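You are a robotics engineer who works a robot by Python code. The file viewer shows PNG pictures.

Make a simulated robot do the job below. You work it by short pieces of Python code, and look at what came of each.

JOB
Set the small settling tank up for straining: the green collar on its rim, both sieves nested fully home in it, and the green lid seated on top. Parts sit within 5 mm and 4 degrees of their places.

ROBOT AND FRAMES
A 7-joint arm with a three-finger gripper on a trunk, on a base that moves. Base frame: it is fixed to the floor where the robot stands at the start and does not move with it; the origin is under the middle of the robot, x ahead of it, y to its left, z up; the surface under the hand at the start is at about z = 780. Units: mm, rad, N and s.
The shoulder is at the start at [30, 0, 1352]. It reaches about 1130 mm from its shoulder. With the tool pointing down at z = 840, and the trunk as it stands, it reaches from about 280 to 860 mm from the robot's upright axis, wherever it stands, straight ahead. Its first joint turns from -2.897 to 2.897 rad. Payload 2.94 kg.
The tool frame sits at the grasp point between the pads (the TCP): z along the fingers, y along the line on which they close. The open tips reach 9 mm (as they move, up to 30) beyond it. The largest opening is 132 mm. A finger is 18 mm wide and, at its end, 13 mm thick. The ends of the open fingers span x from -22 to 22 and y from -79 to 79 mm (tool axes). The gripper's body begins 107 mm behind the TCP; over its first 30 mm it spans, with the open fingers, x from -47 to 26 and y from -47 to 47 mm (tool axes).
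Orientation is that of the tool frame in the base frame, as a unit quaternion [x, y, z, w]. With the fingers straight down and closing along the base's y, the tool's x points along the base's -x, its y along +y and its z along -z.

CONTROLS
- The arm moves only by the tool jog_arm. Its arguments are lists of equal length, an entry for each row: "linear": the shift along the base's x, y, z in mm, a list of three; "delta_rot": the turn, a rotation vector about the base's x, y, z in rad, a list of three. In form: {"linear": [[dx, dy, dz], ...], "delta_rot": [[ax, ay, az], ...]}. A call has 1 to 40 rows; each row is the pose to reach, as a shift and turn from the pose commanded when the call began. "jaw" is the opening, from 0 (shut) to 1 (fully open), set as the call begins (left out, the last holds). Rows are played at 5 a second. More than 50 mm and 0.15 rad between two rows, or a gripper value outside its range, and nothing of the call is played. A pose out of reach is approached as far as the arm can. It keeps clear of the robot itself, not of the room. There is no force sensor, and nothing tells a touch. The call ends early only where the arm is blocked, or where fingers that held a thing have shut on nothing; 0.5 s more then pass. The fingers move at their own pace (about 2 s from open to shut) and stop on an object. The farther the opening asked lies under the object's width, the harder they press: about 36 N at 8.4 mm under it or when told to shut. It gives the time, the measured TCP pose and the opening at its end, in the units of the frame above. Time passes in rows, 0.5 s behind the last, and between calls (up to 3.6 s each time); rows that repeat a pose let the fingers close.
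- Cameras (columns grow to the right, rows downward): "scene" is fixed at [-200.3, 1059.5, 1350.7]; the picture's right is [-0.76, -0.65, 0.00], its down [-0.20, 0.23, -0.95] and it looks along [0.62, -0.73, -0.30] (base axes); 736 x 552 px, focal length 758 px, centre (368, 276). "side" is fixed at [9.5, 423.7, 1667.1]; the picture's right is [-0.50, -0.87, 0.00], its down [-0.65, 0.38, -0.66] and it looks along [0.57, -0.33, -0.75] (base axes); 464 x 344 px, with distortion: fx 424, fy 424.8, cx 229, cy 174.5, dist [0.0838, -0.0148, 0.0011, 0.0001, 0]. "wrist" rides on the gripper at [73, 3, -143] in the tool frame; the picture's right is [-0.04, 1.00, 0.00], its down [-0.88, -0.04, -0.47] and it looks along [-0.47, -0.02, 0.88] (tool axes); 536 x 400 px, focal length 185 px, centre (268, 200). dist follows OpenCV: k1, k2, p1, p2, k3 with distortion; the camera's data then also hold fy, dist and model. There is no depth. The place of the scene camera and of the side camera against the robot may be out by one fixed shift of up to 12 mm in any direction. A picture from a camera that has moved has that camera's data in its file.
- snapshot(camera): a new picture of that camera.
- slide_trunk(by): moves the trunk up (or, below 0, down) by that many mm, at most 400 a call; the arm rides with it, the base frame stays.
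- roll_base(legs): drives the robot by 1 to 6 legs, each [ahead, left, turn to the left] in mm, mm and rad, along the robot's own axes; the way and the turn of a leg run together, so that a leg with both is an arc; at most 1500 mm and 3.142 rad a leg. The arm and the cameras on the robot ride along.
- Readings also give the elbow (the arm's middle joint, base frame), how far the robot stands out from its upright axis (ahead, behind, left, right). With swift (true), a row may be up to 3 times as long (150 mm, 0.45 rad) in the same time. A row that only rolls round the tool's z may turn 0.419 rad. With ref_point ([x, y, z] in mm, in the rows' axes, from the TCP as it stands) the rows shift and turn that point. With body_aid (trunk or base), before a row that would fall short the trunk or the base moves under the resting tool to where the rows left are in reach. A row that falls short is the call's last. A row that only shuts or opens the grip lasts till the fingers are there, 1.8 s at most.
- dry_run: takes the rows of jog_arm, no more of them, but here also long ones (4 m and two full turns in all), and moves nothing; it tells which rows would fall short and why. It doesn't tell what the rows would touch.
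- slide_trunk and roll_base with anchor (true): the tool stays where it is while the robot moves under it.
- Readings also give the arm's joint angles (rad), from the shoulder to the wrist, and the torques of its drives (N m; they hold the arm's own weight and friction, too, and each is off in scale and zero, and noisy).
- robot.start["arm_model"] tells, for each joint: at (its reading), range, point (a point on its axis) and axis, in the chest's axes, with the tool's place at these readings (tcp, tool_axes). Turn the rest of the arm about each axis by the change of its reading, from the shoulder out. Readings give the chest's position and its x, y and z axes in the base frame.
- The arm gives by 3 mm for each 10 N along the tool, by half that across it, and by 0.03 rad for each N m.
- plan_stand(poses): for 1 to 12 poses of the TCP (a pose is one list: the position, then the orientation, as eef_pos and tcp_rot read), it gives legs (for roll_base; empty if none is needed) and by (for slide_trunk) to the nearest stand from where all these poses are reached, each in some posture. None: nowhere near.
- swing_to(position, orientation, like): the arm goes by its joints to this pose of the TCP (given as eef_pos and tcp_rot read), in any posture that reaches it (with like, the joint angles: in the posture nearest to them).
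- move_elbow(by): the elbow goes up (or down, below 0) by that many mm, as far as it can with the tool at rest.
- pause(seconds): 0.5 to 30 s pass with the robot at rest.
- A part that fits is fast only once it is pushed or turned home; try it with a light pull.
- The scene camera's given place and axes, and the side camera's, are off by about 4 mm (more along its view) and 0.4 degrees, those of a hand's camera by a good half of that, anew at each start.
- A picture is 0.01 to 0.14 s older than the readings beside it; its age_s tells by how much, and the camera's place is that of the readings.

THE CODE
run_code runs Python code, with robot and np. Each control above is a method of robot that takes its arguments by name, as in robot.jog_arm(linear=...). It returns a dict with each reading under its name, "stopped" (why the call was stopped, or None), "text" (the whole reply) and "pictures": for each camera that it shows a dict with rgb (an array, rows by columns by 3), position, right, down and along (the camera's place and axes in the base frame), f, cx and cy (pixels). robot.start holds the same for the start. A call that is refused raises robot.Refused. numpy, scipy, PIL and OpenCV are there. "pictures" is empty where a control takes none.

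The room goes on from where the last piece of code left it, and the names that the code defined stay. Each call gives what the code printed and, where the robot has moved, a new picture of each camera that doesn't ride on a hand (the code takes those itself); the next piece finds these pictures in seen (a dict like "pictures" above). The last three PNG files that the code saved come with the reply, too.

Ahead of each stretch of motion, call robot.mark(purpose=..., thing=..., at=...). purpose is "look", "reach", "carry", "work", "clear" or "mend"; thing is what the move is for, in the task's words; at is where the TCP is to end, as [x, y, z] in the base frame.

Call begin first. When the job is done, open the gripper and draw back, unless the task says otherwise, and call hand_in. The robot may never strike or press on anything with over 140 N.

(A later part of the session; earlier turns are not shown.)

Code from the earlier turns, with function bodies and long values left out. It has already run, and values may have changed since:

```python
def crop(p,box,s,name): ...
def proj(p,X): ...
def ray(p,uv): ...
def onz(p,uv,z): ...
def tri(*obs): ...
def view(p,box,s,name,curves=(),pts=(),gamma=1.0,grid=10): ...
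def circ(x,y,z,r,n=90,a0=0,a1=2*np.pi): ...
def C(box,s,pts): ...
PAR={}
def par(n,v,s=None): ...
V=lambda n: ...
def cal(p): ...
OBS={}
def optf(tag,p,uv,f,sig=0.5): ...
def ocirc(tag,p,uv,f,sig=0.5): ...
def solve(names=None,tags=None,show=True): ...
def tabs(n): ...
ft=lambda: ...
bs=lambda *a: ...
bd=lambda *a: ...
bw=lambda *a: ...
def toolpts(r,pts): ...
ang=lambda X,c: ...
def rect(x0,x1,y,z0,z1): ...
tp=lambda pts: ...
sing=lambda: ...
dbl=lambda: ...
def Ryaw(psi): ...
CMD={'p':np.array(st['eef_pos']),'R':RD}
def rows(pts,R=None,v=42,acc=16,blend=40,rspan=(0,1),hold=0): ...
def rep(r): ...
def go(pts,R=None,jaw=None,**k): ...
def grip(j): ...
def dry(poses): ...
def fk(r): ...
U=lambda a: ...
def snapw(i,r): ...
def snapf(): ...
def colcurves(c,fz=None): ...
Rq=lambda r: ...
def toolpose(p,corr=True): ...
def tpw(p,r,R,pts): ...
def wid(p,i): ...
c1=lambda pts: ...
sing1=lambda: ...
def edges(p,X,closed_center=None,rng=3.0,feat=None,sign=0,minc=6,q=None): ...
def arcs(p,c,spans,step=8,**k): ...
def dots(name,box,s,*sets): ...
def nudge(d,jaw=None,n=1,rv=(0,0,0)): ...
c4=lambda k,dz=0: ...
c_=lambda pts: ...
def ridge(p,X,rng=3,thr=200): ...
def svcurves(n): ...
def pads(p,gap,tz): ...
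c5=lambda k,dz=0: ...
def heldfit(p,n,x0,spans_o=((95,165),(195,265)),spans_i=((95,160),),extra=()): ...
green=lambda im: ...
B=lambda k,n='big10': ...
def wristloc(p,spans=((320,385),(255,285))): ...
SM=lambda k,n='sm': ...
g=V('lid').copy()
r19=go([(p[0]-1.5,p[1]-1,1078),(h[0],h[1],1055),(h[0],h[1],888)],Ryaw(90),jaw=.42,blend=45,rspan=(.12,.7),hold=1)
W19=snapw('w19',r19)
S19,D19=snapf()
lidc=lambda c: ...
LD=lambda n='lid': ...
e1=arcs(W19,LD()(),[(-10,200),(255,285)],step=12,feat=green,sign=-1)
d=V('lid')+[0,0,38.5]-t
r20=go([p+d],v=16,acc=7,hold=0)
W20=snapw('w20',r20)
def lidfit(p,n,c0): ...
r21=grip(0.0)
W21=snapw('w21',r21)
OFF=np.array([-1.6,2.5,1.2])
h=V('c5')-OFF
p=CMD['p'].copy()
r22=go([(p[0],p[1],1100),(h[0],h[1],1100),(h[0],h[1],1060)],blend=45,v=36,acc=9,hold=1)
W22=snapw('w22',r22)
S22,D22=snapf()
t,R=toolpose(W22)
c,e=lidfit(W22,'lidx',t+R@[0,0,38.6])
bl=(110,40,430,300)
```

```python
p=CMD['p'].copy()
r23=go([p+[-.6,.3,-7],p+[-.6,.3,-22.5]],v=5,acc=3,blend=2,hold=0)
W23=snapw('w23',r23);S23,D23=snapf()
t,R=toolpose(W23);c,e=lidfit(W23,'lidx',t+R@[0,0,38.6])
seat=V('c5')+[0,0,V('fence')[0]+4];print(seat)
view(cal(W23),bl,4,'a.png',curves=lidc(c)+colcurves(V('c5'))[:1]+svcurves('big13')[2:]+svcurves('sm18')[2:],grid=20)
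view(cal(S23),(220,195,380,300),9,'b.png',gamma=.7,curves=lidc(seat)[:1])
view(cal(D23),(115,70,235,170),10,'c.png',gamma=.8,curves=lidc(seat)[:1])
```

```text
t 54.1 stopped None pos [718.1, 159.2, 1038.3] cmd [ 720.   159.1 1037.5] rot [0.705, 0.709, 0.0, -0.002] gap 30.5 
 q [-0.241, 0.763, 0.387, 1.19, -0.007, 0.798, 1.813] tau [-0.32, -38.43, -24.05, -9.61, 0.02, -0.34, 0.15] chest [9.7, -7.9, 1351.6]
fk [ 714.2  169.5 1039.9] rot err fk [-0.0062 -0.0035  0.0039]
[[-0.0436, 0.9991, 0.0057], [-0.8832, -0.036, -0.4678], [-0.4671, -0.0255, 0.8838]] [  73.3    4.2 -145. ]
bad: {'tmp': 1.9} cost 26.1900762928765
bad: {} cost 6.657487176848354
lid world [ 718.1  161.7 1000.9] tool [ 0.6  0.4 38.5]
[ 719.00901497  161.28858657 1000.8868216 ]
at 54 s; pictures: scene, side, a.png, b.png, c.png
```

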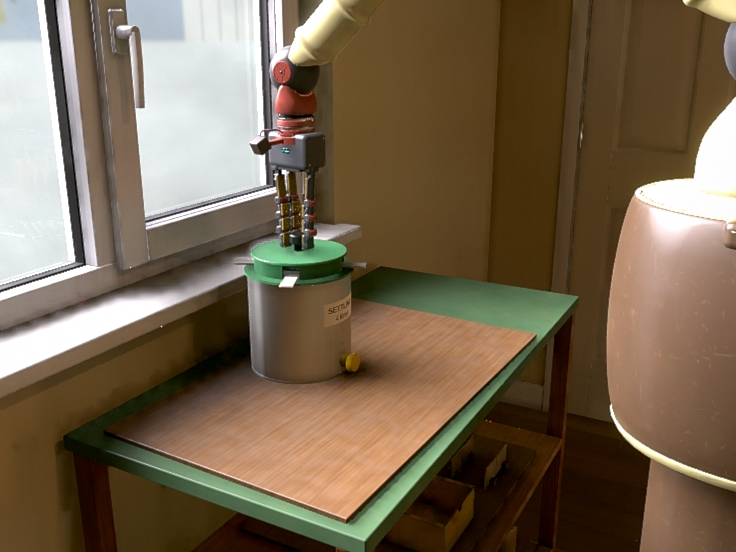

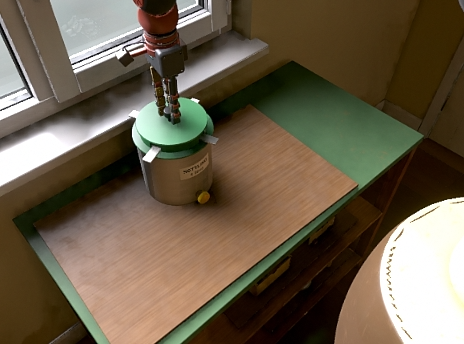

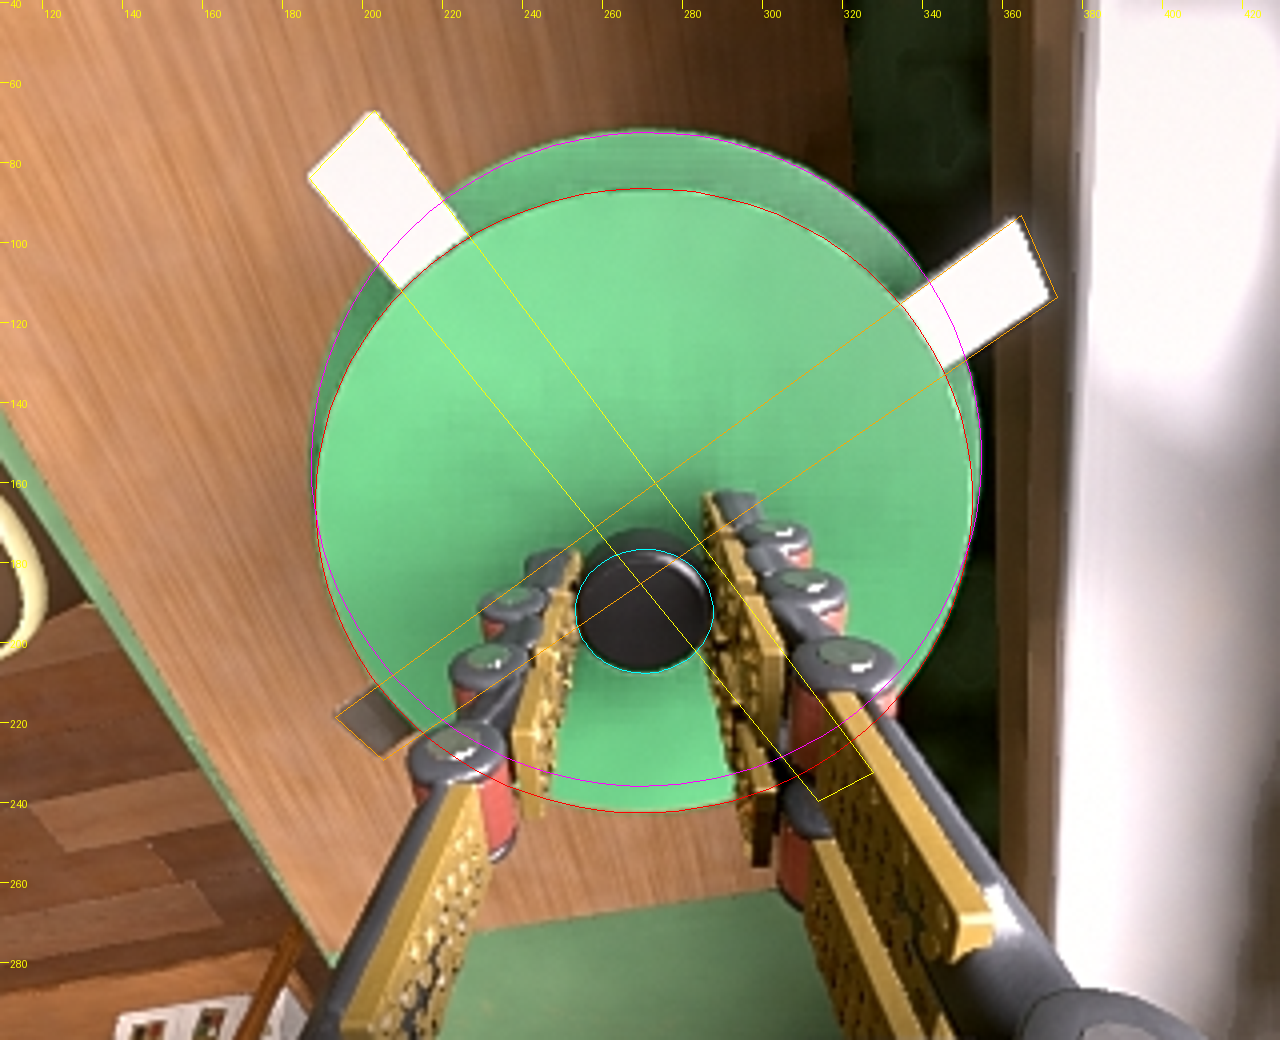

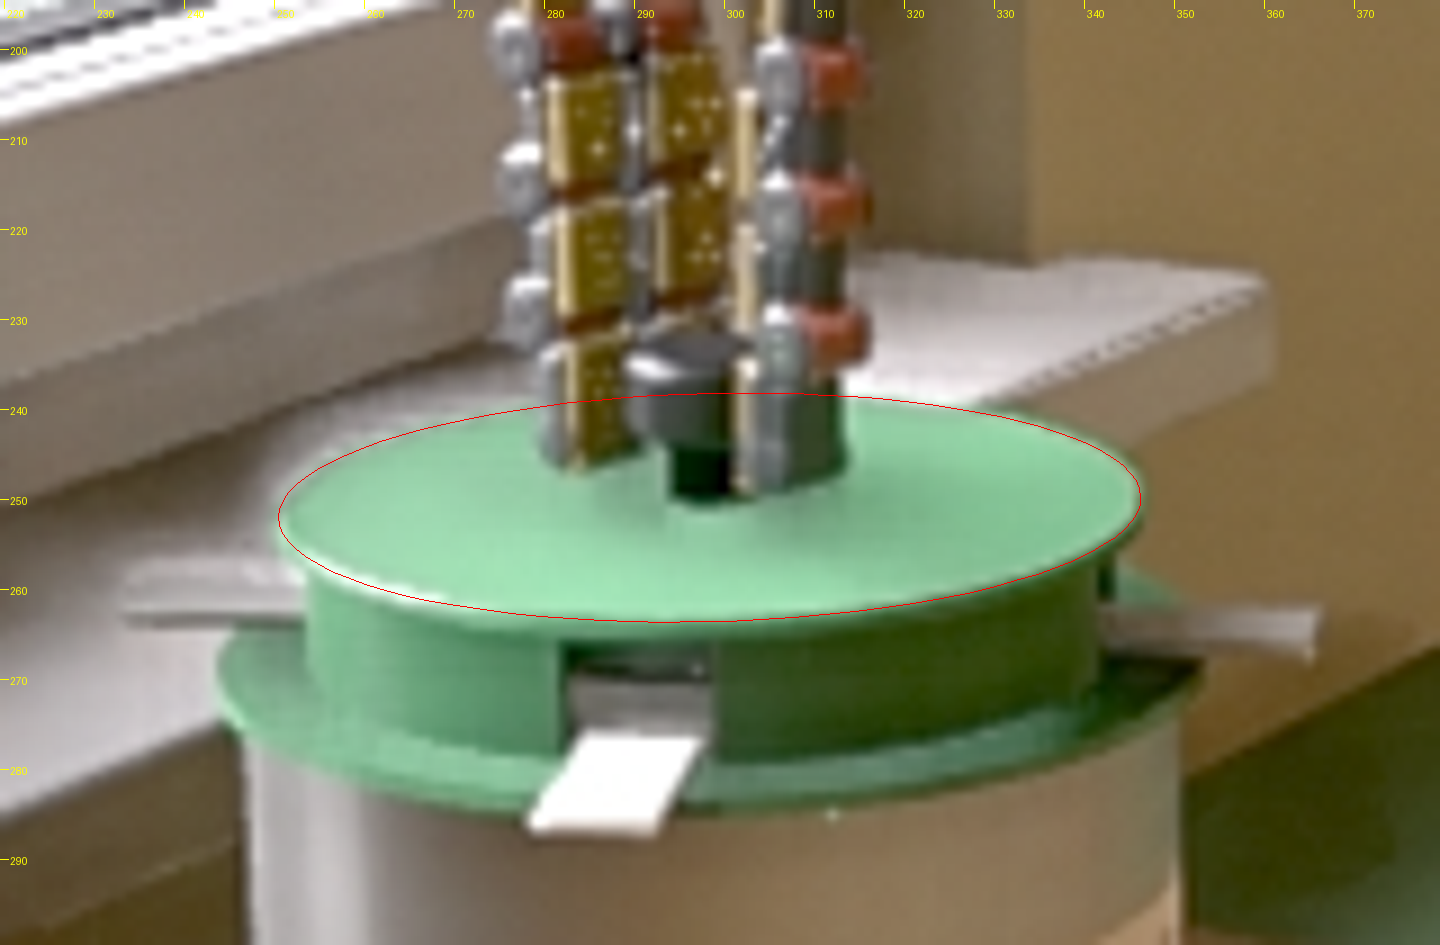

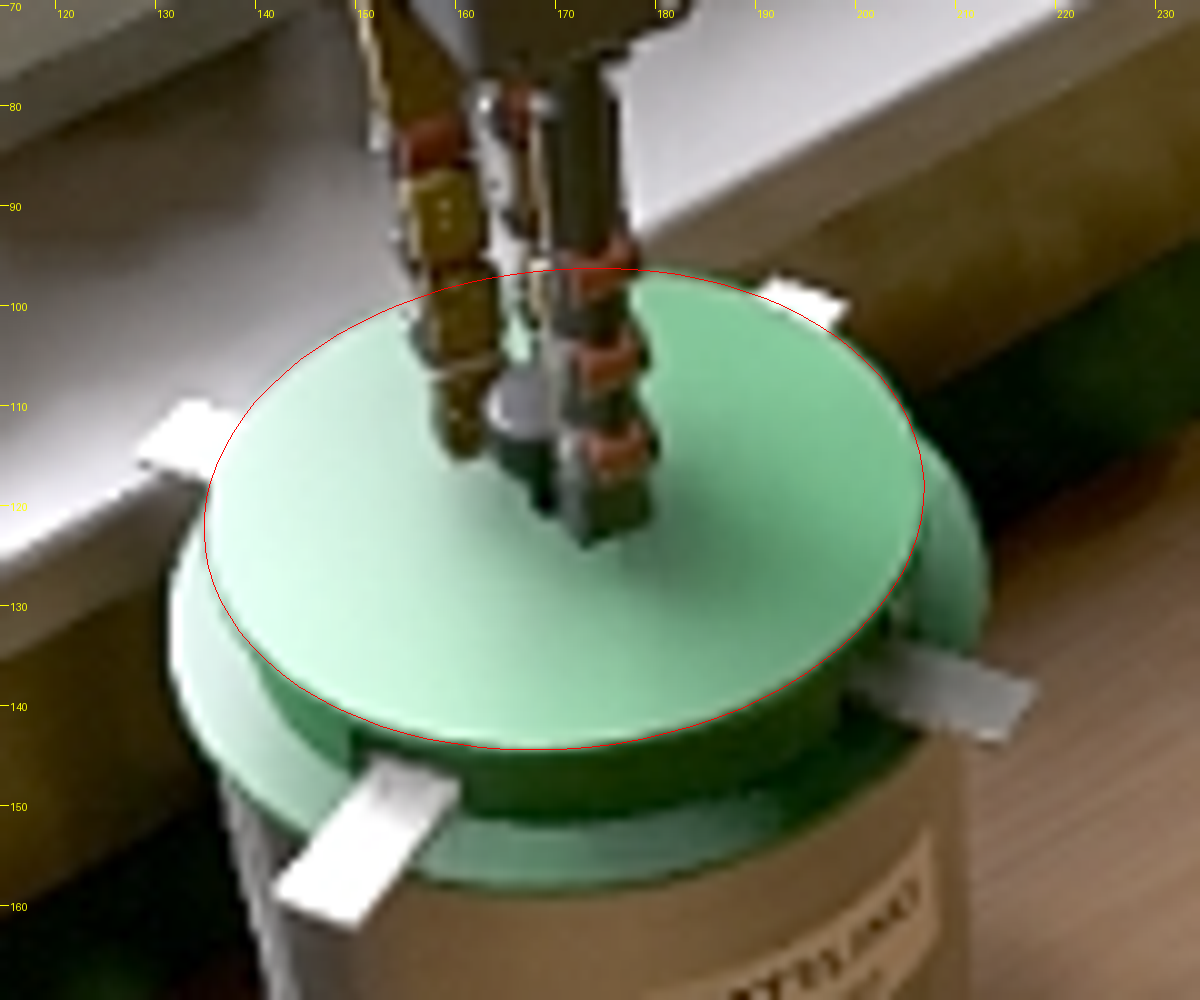

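```python
robot.mark(purpose='work',thing='green lid',at=[719,161,1037])
p=CMD['p'].copy()
r24=go([p+[0,0,-5.5]],v=3,acc=2.5,hold=1)
W24=snapw('w24',r24);S24,D24=snapf()
t,R=toolpose(W24);c,e=lidfit(W24,'lidx',t+R@[0,0,38.6])
view(cal(S24),(220,195,380,300),9,'b.png',gamma=.7,curves=lidc(seat)[:1])
```

```text
t 55.0 stopped None pos [719.4, 159.8, 1038.2] cmd [ 720.   159.1 1032. ] rot [0.705, 0.709, 0.0, -0.002] gap 30.5 
 q [-0.241, 0.77, 0.384, 1.183, -0.007, 0.801, 1.813] tau [-1.89, -30.51, -20.0, -8.19, -0.02, -0.98, 0.23] chest [8.0, -8.5, 1352.8]
fk [ 714.8  169.4 1040.9] rot err fk [-0.0061 -0.0046  0.0039]
[[-0.0442, 0.9991, 0.006], [-0.8828, -0.0364, -0.4685], [-0.4679, -0.0262, 0.8834]] [  73.     4.1 -143.3]
bad: {'tmp': 1.5} cost 19.049609916161387
bad: {} cost 9.535519332921954
lid world [719.4 161.8 999.2] tool [ 0.6  0.5 38.4]
at 55 s; pictures: scene, side, b.png
```

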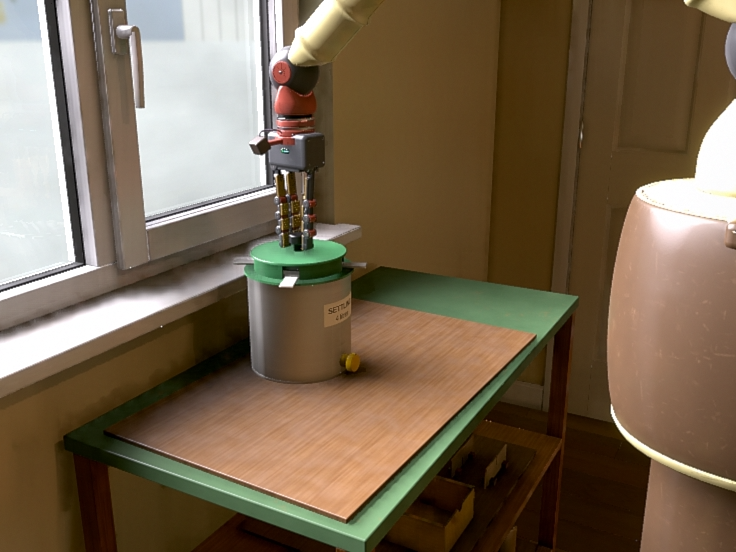

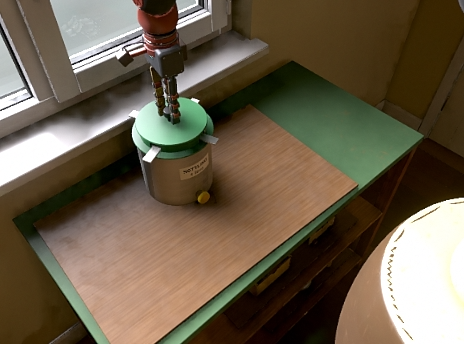

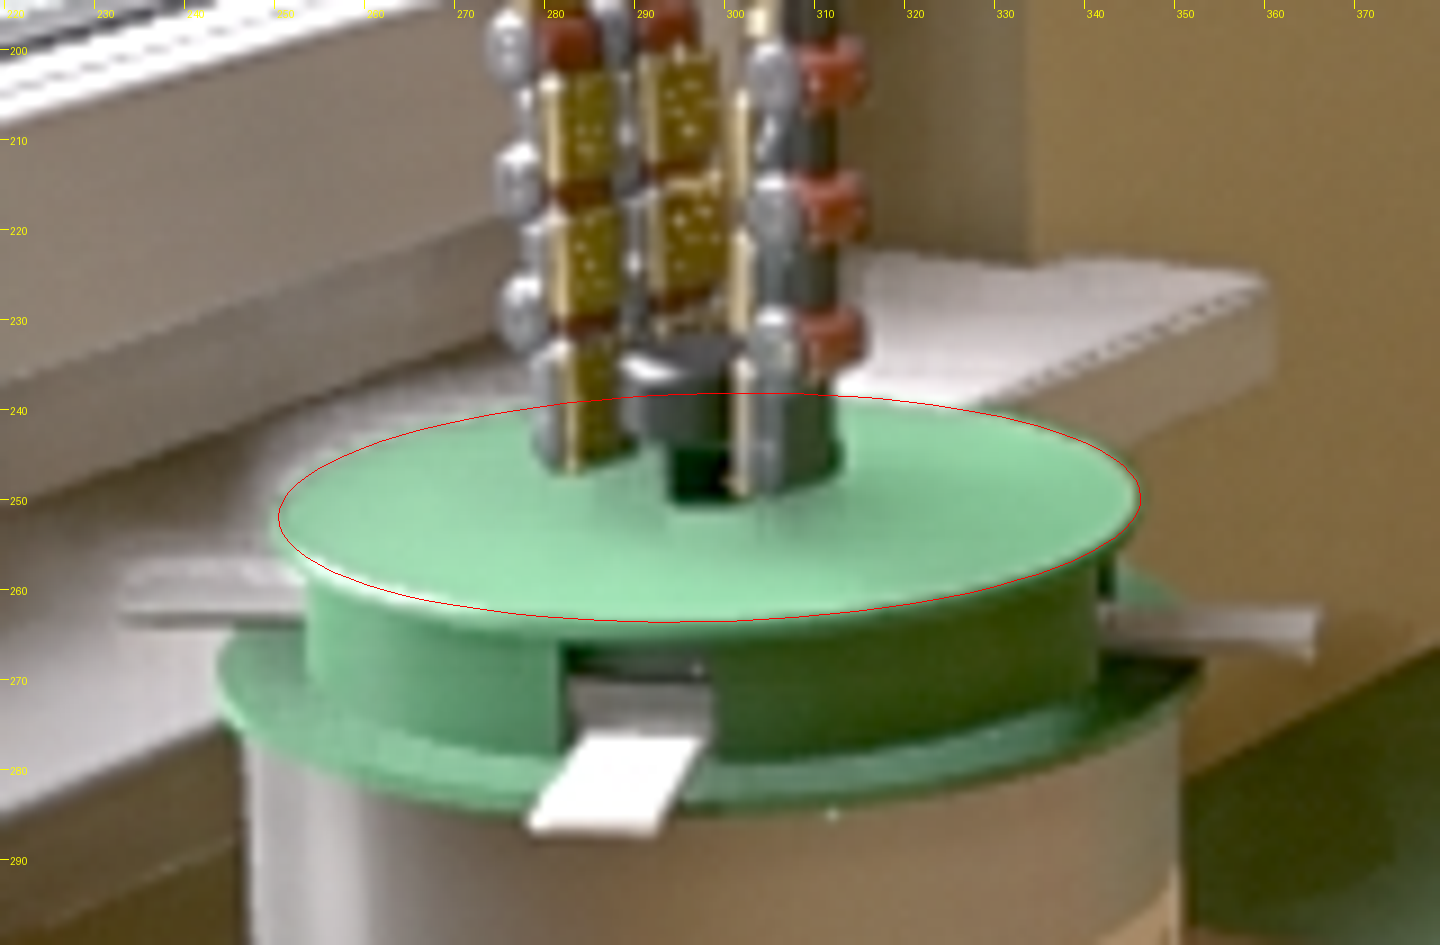

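```python
robot.mark(purpose='clear',thing='green lid',at=[610,20,1170])
r=nudge([0,0,5],jaw=.5,n=2)
p=CMD['p'].copy()
r25=go([p+[0,0,100],(612,18,1170)],jaw=1.0,blend=45,v=38,acc=13)
S25,D25=snapf();W25=snapw('w25',r25)
cv=lidc(seat)[:1]+colcurves(V('c5'))[:1]+svcurves('big13')[2:]+svcurves('sm18')[2:]+[circ(*V('tank')[:2],V('zboard')[0],V('tankR')[0]+2)]
view(cal(S25),(220,215,380,395),7,'a.png',gamma=.7,curves=cv)
view(cal(D25),(115,80,235,215),9,'b.png',gamma=.8,curves=cv)
view(cal(W25),(200,0,500,200),4,'c.png',curves=cv[:4],grid=20)
```

```text
t 56.0 stopped None pos [718.6, 161.2, 1037.7] cmd [ 720.   159.1 1037. ] rot [0.705, 0.709, 0.001, -0.002] gap 65.6 
 q [-0.243, 0.768, 0.386, 1.185, -0.005, 0.799, 1.813] tau [-0.27, -37.69, -23.26, -9.09, 0.0, -0.31, 0.12] chest [9.0, -9.0, 1352.6]
t 58.4 stopped None pos [609.8, 18.6, 1170.6] cmd [ 612.   18. 1170.] rot [0.705, 0.709, 0.0, 0.0] gap 132.0 
 q [-0.051, 0.297, 0.454, 1.593, -0.01, 0.792, 1.625] tau [-0.78, -26.89, -21.57, -9.83, -0.1, -0.33, 0.17] chest [8.1, -10.2, 1352.5]
fk [ 604.5   28.6 1174.4] rot err fk [-0.0083 -0.0057  0.0041]
[[-0.0431, 0.9991, 0.0056], [-0.8824, -0.0354, -0.4693], [-0.4687, -0.0253, 0.883]] [  73.9    3.9 -144.5]
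at 58 s; pictures: scene, side, a.png, b.png, c.png
```

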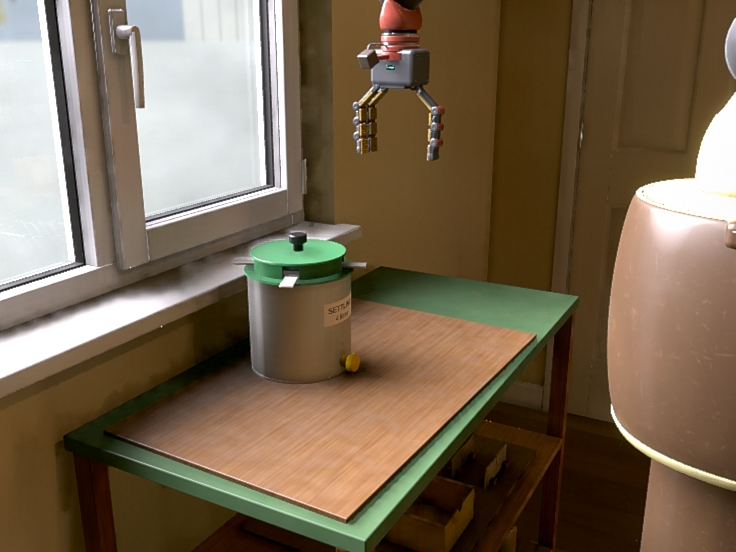

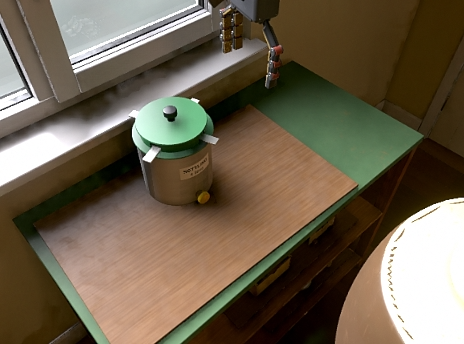

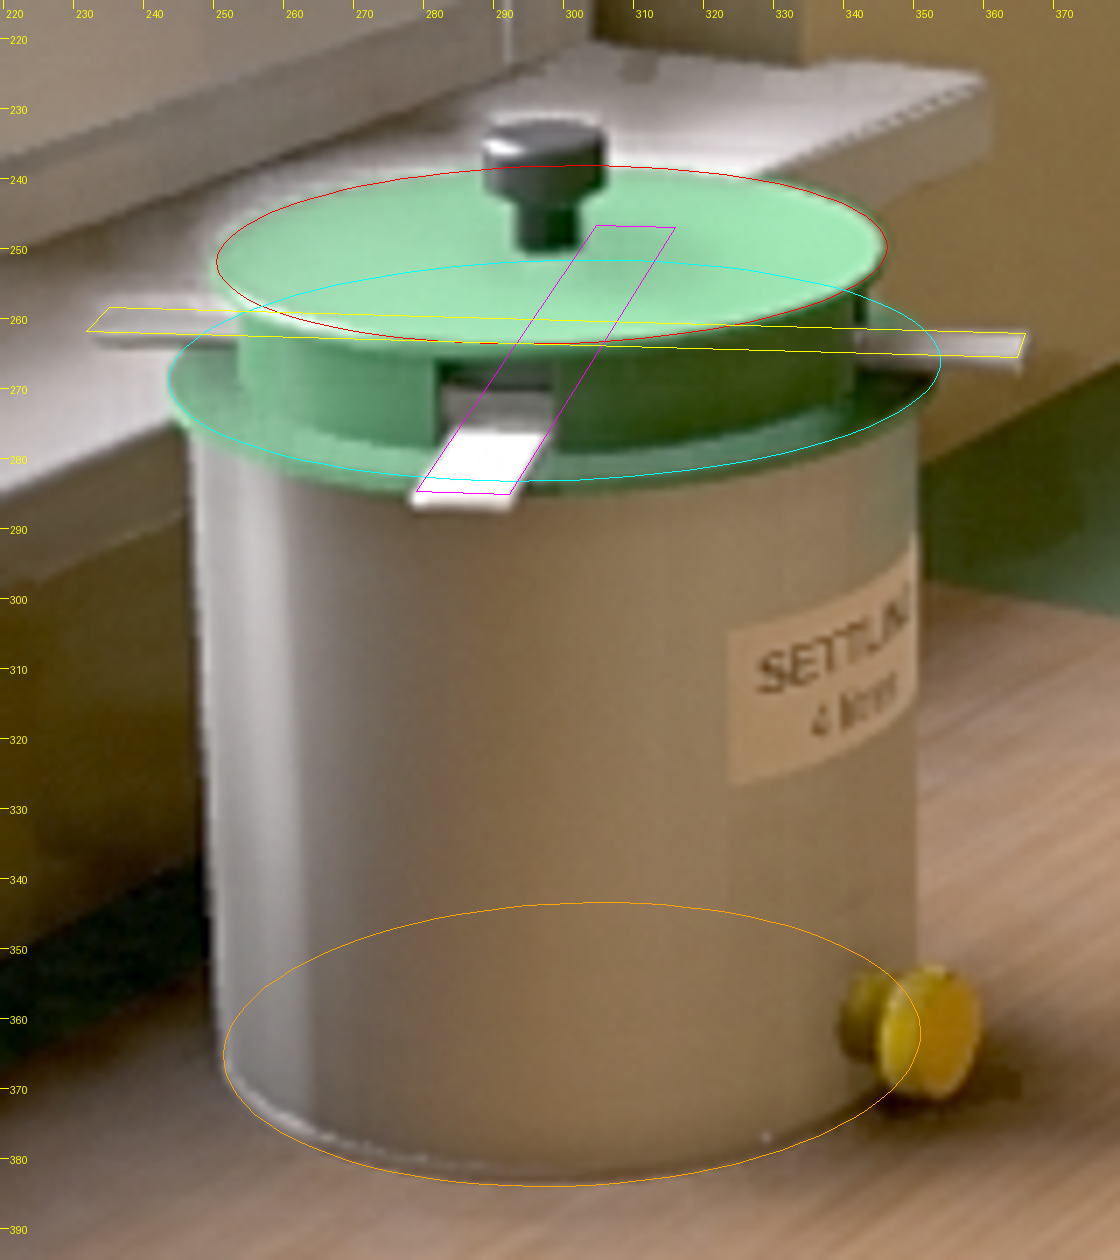

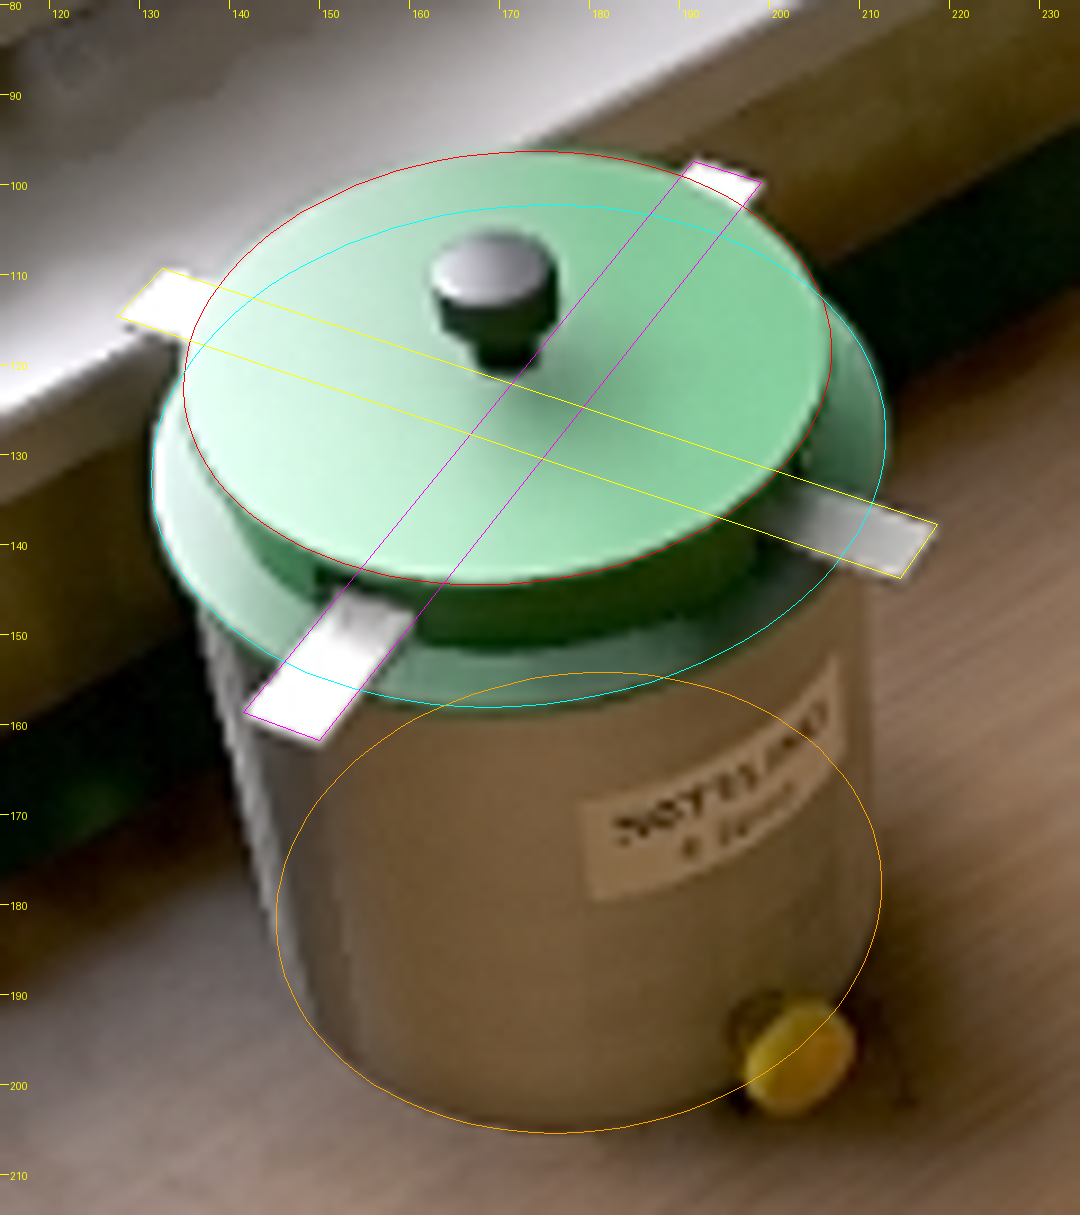

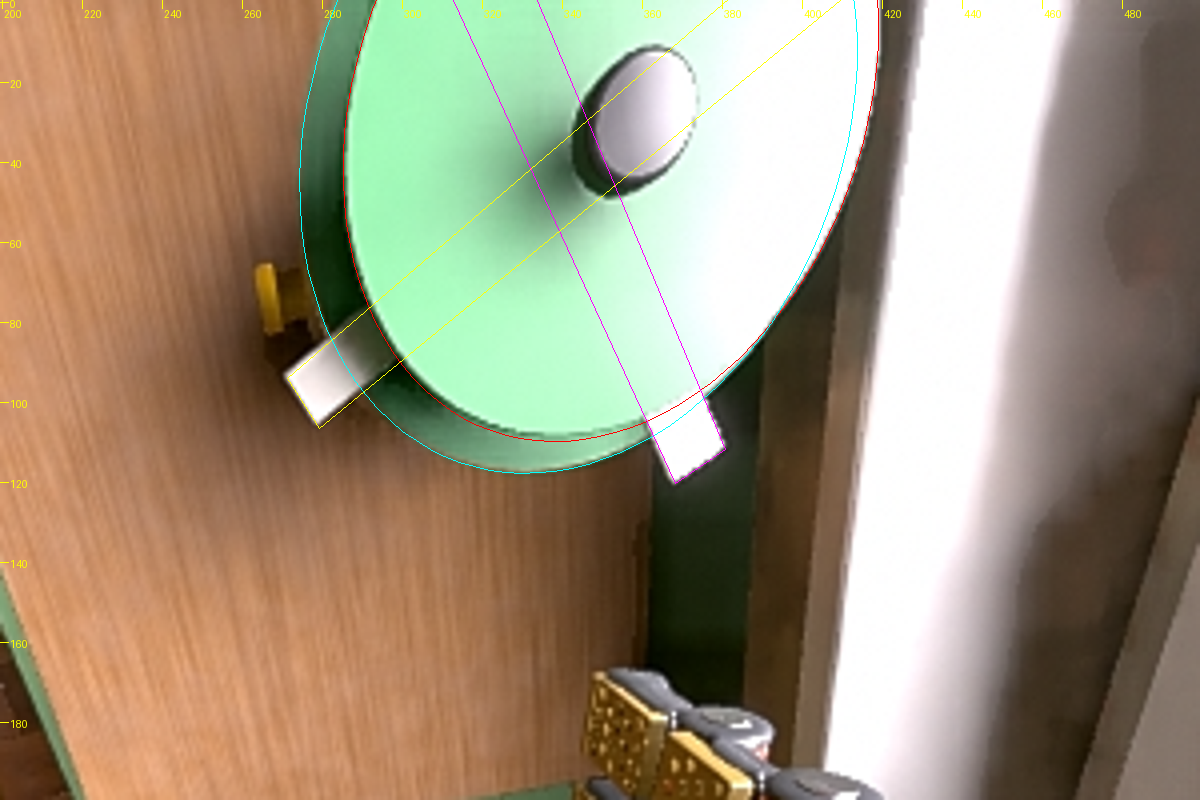

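Request:
hand_in()

```text
Handed in.
```

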